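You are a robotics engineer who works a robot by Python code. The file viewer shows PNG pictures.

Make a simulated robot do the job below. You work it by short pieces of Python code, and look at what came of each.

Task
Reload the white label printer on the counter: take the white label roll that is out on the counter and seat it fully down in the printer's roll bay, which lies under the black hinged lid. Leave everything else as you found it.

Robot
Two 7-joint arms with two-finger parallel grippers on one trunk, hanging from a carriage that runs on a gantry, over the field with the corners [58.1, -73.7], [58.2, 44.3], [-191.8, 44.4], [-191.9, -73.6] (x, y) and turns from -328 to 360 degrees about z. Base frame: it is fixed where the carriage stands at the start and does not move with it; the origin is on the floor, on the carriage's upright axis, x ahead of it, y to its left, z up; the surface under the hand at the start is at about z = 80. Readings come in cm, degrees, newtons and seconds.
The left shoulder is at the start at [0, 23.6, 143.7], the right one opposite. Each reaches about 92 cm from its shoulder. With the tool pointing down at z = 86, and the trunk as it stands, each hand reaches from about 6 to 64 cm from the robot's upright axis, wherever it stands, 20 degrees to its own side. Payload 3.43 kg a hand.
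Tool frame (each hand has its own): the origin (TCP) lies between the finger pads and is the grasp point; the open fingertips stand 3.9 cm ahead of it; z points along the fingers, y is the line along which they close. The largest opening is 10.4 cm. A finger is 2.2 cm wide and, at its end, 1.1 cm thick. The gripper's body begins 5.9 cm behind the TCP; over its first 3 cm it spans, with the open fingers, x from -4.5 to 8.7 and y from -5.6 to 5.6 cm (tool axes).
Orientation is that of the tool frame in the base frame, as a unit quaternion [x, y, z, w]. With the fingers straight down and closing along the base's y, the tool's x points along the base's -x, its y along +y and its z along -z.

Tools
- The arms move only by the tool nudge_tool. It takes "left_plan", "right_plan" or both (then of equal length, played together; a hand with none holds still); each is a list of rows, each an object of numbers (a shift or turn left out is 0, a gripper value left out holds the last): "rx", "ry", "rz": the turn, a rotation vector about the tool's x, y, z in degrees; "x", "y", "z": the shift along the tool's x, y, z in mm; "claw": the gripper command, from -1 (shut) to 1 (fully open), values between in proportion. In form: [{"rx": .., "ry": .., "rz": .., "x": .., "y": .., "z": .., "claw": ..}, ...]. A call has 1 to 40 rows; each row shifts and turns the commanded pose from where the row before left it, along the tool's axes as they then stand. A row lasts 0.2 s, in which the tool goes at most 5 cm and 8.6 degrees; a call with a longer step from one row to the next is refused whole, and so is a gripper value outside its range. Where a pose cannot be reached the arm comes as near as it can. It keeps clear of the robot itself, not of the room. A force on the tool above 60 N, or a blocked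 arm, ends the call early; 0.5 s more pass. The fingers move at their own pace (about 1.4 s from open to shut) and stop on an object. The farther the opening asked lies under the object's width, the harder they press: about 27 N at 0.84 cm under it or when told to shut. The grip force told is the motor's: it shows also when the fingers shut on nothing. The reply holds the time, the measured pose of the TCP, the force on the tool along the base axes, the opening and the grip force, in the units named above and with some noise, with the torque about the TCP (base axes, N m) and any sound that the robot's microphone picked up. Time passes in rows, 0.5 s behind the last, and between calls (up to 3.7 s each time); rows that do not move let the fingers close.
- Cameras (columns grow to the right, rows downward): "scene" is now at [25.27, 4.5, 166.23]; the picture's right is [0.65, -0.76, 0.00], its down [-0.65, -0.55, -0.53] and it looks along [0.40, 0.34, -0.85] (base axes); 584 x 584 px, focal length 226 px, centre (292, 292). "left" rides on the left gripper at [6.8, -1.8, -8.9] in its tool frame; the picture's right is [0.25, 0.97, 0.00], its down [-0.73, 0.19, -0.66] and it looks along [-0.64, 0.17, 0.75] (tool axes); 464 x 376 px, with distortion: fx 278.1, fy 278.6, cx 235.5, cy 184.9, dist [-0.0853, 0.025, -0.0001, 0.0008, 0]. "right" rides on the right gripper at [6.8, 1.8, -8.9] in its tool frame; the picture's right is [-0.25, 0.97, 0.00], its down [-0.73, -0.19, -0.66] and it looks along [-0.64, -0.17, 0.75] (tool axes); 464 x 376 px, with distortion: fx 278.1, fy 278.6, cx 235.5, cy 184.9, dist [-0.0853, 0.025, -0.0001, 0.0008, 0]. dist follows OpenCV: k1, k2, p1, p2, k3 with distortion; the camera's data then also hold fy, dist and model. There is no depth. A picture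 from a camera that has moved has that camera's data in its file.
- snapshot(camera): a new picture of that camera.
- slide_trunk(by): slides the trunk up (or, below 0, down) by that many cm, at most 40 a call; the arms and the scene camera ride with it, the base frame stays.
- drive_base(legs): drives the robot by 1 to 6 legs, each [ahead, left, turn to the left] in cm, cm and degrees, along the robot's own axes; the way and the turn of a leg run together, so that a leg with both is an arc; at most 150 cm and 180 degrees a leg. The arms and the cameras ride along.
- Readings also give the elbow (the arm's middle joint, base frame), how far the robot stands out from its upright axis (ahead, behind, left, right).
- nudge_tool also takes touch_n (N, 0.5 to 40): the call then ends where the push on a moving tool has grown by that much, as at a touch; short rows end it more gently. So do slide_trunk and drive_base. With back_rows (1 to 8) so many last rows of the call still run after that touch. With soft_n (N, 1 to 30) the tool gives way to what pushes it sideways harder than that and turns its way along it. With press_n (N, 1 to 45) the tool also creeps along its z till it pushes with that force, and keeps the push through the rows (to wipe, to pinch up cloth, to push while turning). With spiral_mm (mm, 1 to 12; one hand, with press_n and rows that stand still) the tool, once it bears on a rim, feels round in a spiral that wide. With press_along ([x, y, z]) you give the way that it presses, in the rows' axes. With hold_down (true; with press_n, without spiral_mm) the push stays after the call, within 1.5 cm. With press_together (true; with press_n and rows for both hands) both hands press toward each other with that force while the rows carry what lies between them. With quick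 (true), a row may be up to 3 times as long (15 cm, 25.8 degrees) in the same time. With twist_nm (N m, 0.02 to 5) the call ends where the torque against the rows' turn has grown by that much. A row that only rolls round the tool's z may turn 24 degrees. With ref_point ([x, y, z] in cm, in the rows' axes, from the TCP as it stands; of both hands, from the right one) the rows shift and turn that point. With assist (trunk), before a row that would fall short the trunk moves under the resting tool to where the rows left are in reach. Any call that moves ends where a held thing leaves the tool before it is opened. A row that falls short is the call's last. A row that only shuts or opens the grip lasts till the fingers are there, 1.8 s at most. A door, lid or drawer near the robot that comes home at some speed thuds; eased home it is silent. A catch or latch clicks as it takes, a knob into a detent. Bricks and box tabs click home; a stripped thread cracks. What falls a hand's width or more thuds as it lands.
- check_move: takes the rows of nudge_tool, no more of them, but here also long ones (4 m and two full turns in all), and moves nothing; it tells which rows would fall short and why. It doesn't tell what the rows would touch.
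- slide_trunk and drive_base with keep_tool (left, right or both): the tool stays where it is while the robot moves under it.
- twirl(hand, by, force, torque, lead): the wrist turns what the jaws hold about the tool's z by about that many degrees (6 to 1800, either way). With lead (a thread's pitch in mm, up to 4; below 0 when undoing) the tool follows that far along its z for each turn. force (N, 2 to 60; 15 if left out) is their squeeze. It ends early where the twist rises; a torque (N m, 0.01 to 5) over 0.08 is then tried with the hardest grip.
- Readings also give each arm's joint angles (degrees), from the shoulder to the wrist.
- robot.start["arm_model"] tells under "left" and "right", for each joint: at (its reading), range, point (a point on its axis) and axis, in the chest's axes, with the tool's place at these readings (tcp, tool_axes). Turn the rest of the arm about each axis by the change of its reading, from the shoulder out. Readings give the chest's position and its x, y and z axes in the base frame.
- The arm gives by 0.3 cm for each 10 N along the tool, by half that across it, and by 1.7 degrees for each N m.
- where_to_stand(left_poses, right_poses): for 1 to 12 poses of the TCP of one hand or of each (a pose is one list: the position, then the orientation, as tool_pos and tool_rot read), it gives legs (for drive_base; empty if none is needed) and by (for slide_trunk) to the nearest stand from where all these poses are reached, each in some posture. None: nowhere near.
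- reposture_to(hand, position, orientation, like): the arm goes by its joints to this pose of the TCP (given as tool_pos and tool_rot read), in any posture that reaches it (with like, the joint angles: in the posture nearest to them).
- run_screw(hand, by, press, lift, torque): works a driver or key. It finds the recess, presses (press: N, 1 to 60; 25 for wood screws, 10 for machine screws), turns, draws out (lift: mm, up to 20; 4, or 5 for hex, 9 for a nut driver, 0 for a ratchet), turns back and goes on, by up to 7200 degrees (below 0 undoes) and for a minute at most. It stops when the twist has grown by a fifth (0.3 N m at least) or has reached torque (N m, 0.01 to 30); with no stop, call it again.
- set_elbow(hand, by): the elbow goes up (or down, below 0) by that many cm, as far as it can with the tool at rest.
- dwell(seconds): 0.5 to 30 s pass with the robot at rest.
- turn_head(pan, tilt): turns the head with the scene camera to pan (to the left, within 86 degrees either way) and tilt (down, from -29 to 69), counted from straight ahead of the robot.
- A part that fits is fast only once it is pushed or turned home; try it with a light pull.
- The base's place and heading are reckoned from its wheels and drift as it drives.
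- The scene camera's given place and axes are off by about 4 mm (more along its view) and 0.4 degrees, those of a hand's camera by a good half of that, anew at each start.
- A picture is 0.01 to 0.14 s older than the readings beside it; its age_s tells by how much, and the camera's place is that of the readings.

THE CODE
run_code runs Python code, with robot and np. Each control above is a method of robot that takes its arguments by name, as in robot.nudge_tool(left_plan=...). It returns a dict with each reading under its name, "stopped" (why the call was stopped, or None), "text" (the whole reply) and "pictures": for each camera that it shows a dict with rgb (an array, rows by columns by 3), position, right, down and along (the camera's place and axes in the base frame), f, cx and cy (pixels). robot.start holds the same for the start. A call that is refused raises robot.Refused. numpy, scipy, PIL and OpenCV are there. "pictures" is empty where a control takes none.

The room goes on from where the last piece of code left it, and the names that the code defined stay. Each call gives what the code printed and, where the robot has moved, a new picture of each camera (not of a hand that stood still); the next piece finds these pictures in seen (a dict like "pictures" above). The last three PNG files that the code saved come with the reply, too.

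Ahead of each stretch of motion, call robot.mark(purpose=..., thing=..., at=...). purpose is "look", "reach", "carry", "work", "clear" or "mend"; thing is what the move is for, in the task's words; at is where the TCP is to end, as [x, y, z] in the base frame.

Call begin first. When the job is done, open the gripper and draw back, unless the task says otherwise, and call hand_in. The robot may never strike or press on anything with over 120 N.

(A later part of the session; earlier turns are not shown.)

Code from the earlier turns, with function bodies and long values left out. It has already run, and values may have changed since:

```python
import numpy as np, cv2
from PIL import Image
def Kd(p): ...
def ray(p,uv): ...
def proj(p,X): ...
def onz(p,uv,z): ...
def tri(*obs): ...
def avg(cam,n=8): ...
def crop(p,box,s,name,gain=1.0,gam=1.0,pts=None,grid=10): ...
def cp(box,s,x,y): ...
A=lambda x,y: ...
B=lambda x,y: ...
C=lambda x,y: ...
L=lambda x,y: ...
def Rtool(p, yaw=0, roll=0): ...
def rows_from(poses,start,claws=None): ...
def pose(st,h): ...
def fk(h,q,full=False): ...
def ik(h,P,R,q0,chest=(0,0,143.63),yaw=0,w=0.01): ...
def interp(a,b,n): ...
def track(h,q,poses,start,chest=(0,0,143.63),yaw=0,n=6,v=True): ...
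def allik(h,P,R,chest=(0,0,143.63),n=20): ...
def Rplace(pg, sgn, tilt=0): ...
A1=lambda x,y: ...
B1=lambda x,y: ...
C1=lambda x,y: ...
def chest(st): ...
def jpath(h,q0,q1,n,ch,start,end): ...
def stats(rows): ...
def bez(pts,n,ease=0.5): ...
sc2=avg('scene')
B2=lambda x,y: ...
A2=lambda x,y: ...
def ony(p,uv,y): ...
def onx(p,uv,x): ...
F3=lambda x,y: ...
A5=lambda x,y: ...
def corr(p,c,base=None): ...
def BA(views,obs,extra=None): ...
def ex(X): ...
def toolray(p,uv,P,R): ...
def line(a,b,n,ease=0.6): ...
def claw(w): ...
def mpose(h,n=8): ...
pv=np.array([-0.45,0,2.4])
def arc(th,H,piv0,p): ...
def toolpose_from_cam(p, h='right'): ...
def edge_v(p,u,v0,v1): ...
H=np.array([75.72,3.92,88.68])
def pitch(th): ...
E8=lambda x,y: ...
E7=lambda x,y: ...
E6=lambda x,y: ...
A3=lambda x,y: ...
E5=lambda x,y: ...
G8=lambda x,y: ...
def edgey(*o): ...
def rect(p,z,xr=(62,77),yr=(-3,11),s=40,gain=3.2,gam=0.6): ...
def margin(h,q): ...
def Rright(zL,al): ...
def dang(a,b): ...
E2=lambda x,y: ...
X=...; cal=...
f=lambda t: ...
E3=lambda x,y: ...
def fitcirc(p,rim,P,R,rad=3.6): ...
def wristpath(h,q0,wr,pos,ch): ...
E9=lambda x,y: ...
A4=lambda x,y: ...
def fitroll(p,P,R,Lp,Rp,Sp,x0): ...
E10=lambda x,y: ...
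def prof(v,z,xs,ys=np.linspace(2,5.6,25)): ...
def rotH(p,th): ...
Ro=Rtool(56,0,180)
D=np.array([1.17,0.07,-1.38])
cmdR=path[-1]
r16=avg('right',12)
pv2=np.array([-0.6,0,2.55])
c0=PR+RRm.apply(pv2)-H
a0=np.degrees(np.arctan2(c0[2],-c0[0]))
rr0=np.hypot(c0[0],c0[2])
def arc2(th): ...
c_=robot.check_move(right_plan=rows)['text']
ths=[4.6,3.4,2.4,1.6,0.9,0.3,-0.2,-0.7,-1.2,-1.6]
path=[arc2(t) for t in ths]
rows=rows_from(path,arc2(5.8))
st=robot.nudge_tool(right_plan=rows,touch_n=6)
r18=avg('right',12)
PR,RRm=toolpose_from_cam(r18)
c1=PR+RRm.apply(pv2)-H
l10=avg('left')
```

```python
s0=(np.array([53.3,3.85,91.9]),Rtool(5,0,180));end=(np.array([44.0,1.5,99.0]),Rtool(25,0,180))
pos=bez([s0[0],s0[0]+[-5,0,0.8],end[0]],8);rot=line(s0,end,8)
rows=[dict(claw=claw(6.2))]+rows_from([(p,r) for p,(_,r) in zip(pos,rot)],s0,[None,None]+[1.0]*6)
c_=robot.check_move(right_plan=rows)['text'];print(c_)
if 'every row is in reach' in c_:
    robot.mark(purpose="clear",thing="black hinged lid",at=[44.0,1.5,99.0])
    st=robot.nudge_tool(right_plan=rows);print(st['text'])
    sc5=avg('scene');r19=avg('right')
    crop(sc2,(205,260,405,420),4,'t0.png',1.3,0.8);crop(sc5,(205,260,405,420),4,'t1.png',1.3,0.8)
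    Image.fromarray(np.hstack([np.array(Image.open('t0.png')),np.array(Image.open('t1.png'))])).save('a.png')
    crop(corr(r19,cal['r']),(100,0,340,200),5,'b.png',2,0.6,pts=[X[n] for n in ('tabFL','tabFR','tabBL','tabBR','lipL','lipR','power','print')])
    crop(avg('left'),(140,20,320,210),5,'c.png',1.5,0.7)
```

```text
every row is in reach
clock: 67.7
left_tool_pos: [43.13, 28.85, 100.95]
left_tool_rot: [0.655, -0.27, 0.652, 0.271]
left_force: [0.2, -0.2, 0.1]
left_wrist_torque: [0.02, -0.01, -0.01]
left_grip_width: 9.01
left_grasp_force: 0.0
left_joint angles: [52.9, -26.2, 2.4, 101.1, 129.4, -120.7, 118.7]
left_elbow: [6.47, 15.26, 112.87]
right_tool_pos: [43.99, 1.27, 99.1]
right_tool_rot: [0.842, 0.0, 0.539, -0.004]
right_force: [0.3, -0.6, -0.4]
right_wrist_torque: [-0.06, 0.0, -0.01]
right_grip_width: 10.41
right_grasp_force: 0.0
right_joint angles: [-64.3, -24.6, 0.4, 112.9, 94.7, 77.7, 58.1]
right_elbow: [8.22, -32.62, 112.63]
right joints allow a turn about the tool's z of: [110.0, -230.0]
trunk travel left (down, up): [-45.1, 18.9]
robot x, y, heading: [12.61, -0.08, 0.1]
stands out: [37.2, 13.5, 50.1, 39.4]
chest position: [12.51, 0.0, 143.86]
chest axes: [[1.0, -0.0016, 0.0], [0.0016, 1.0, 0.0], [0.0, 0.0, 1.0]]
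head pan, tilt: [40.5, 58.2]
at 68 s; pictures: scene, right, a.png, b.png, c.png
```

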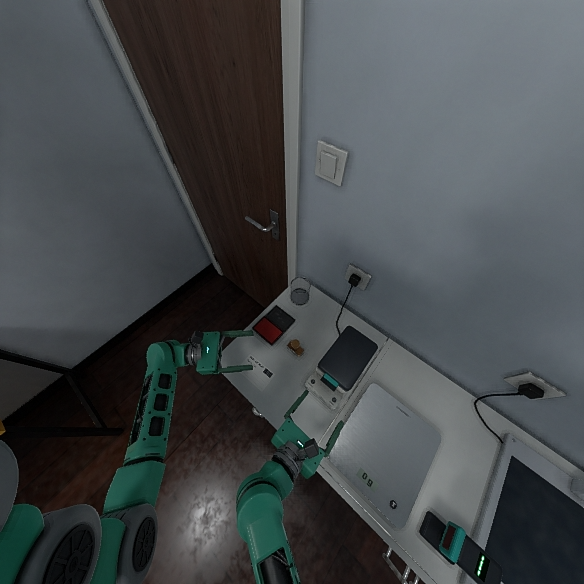

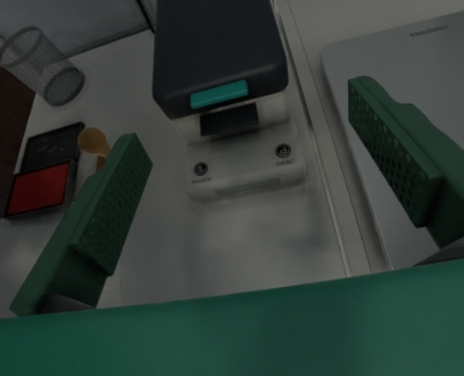

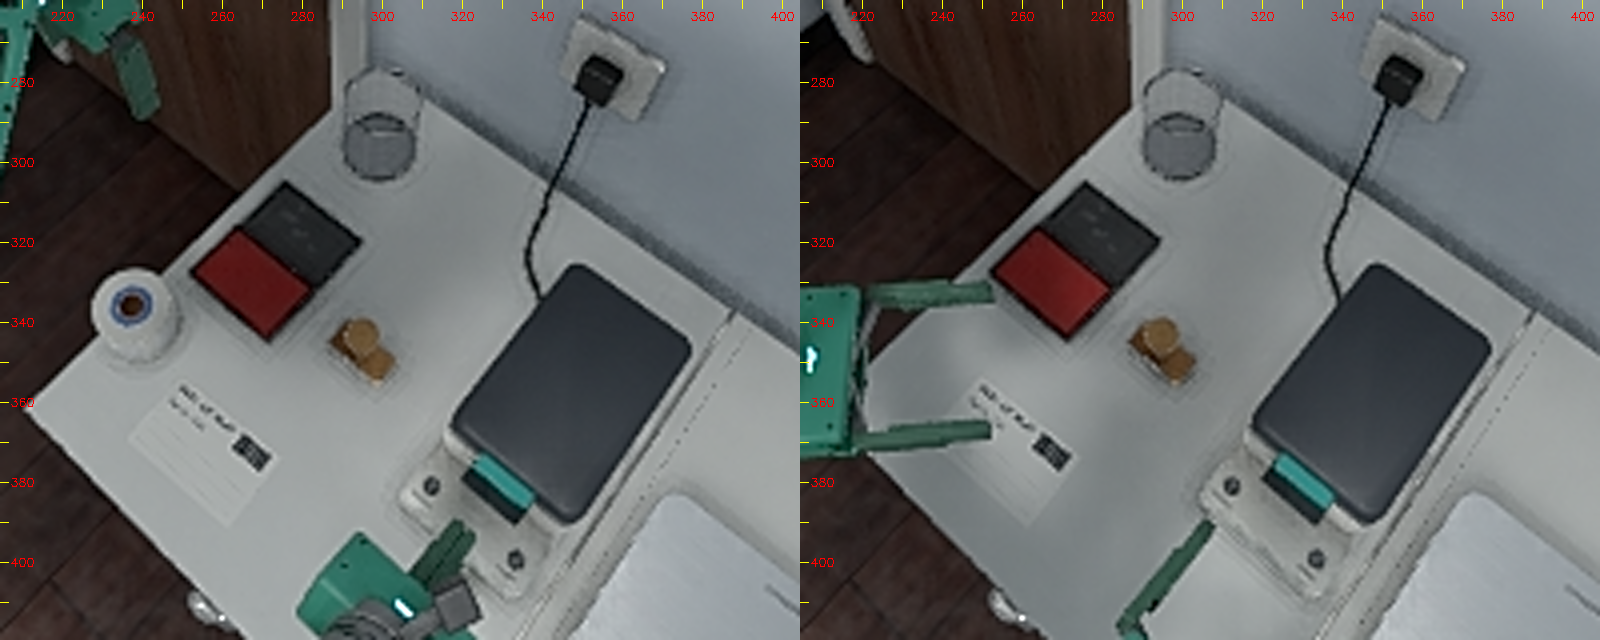

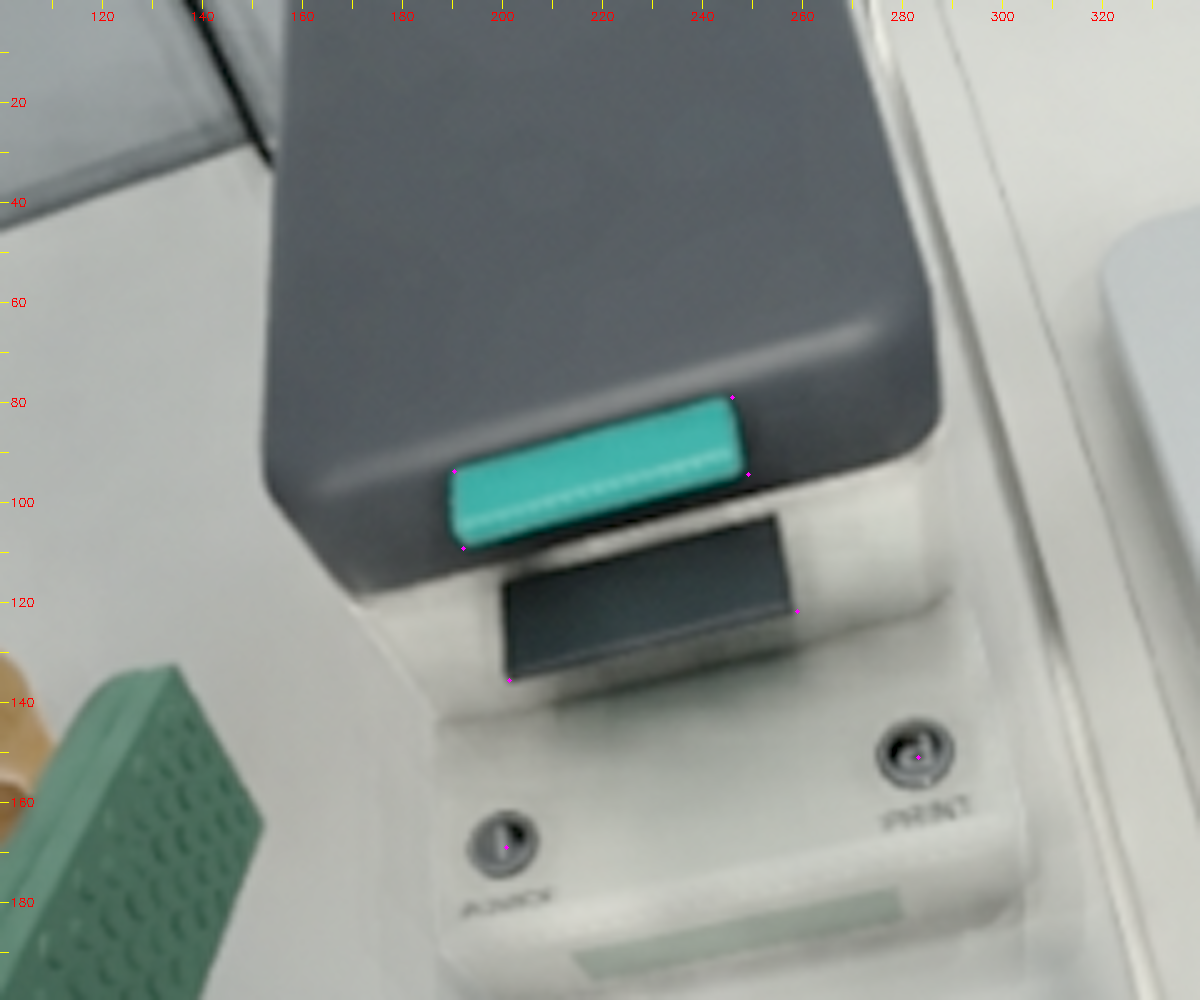

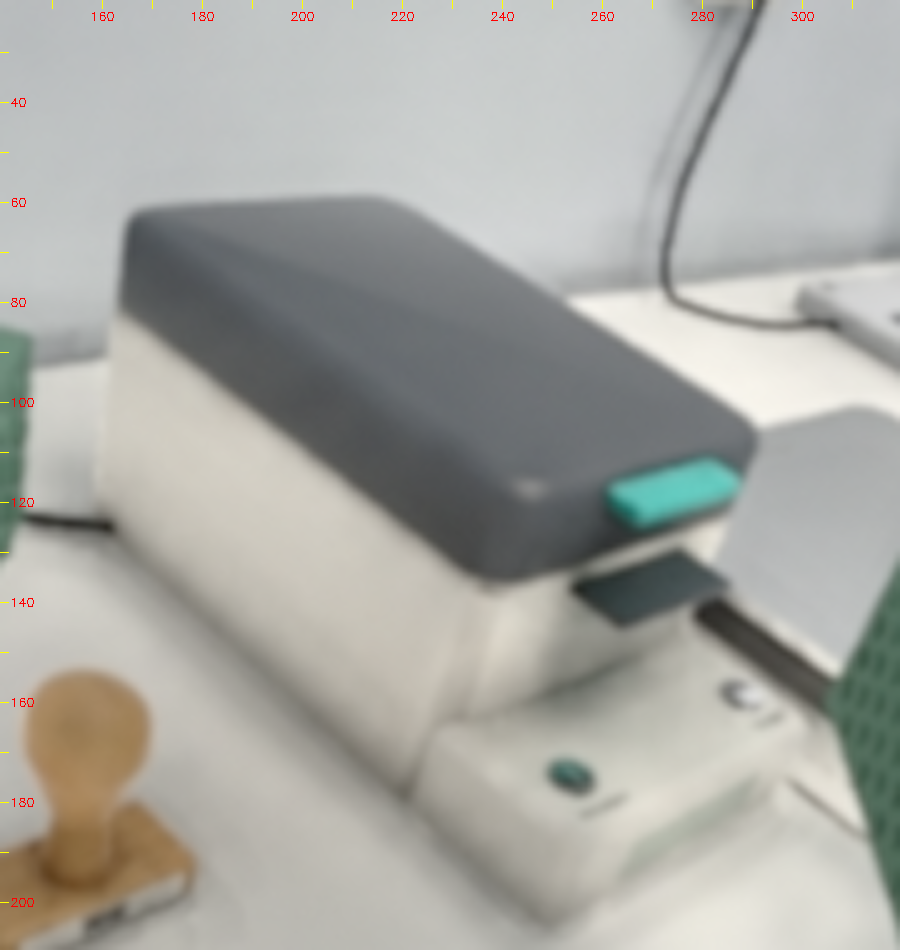

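Request:
hand_in()

```text
Handed in.
```

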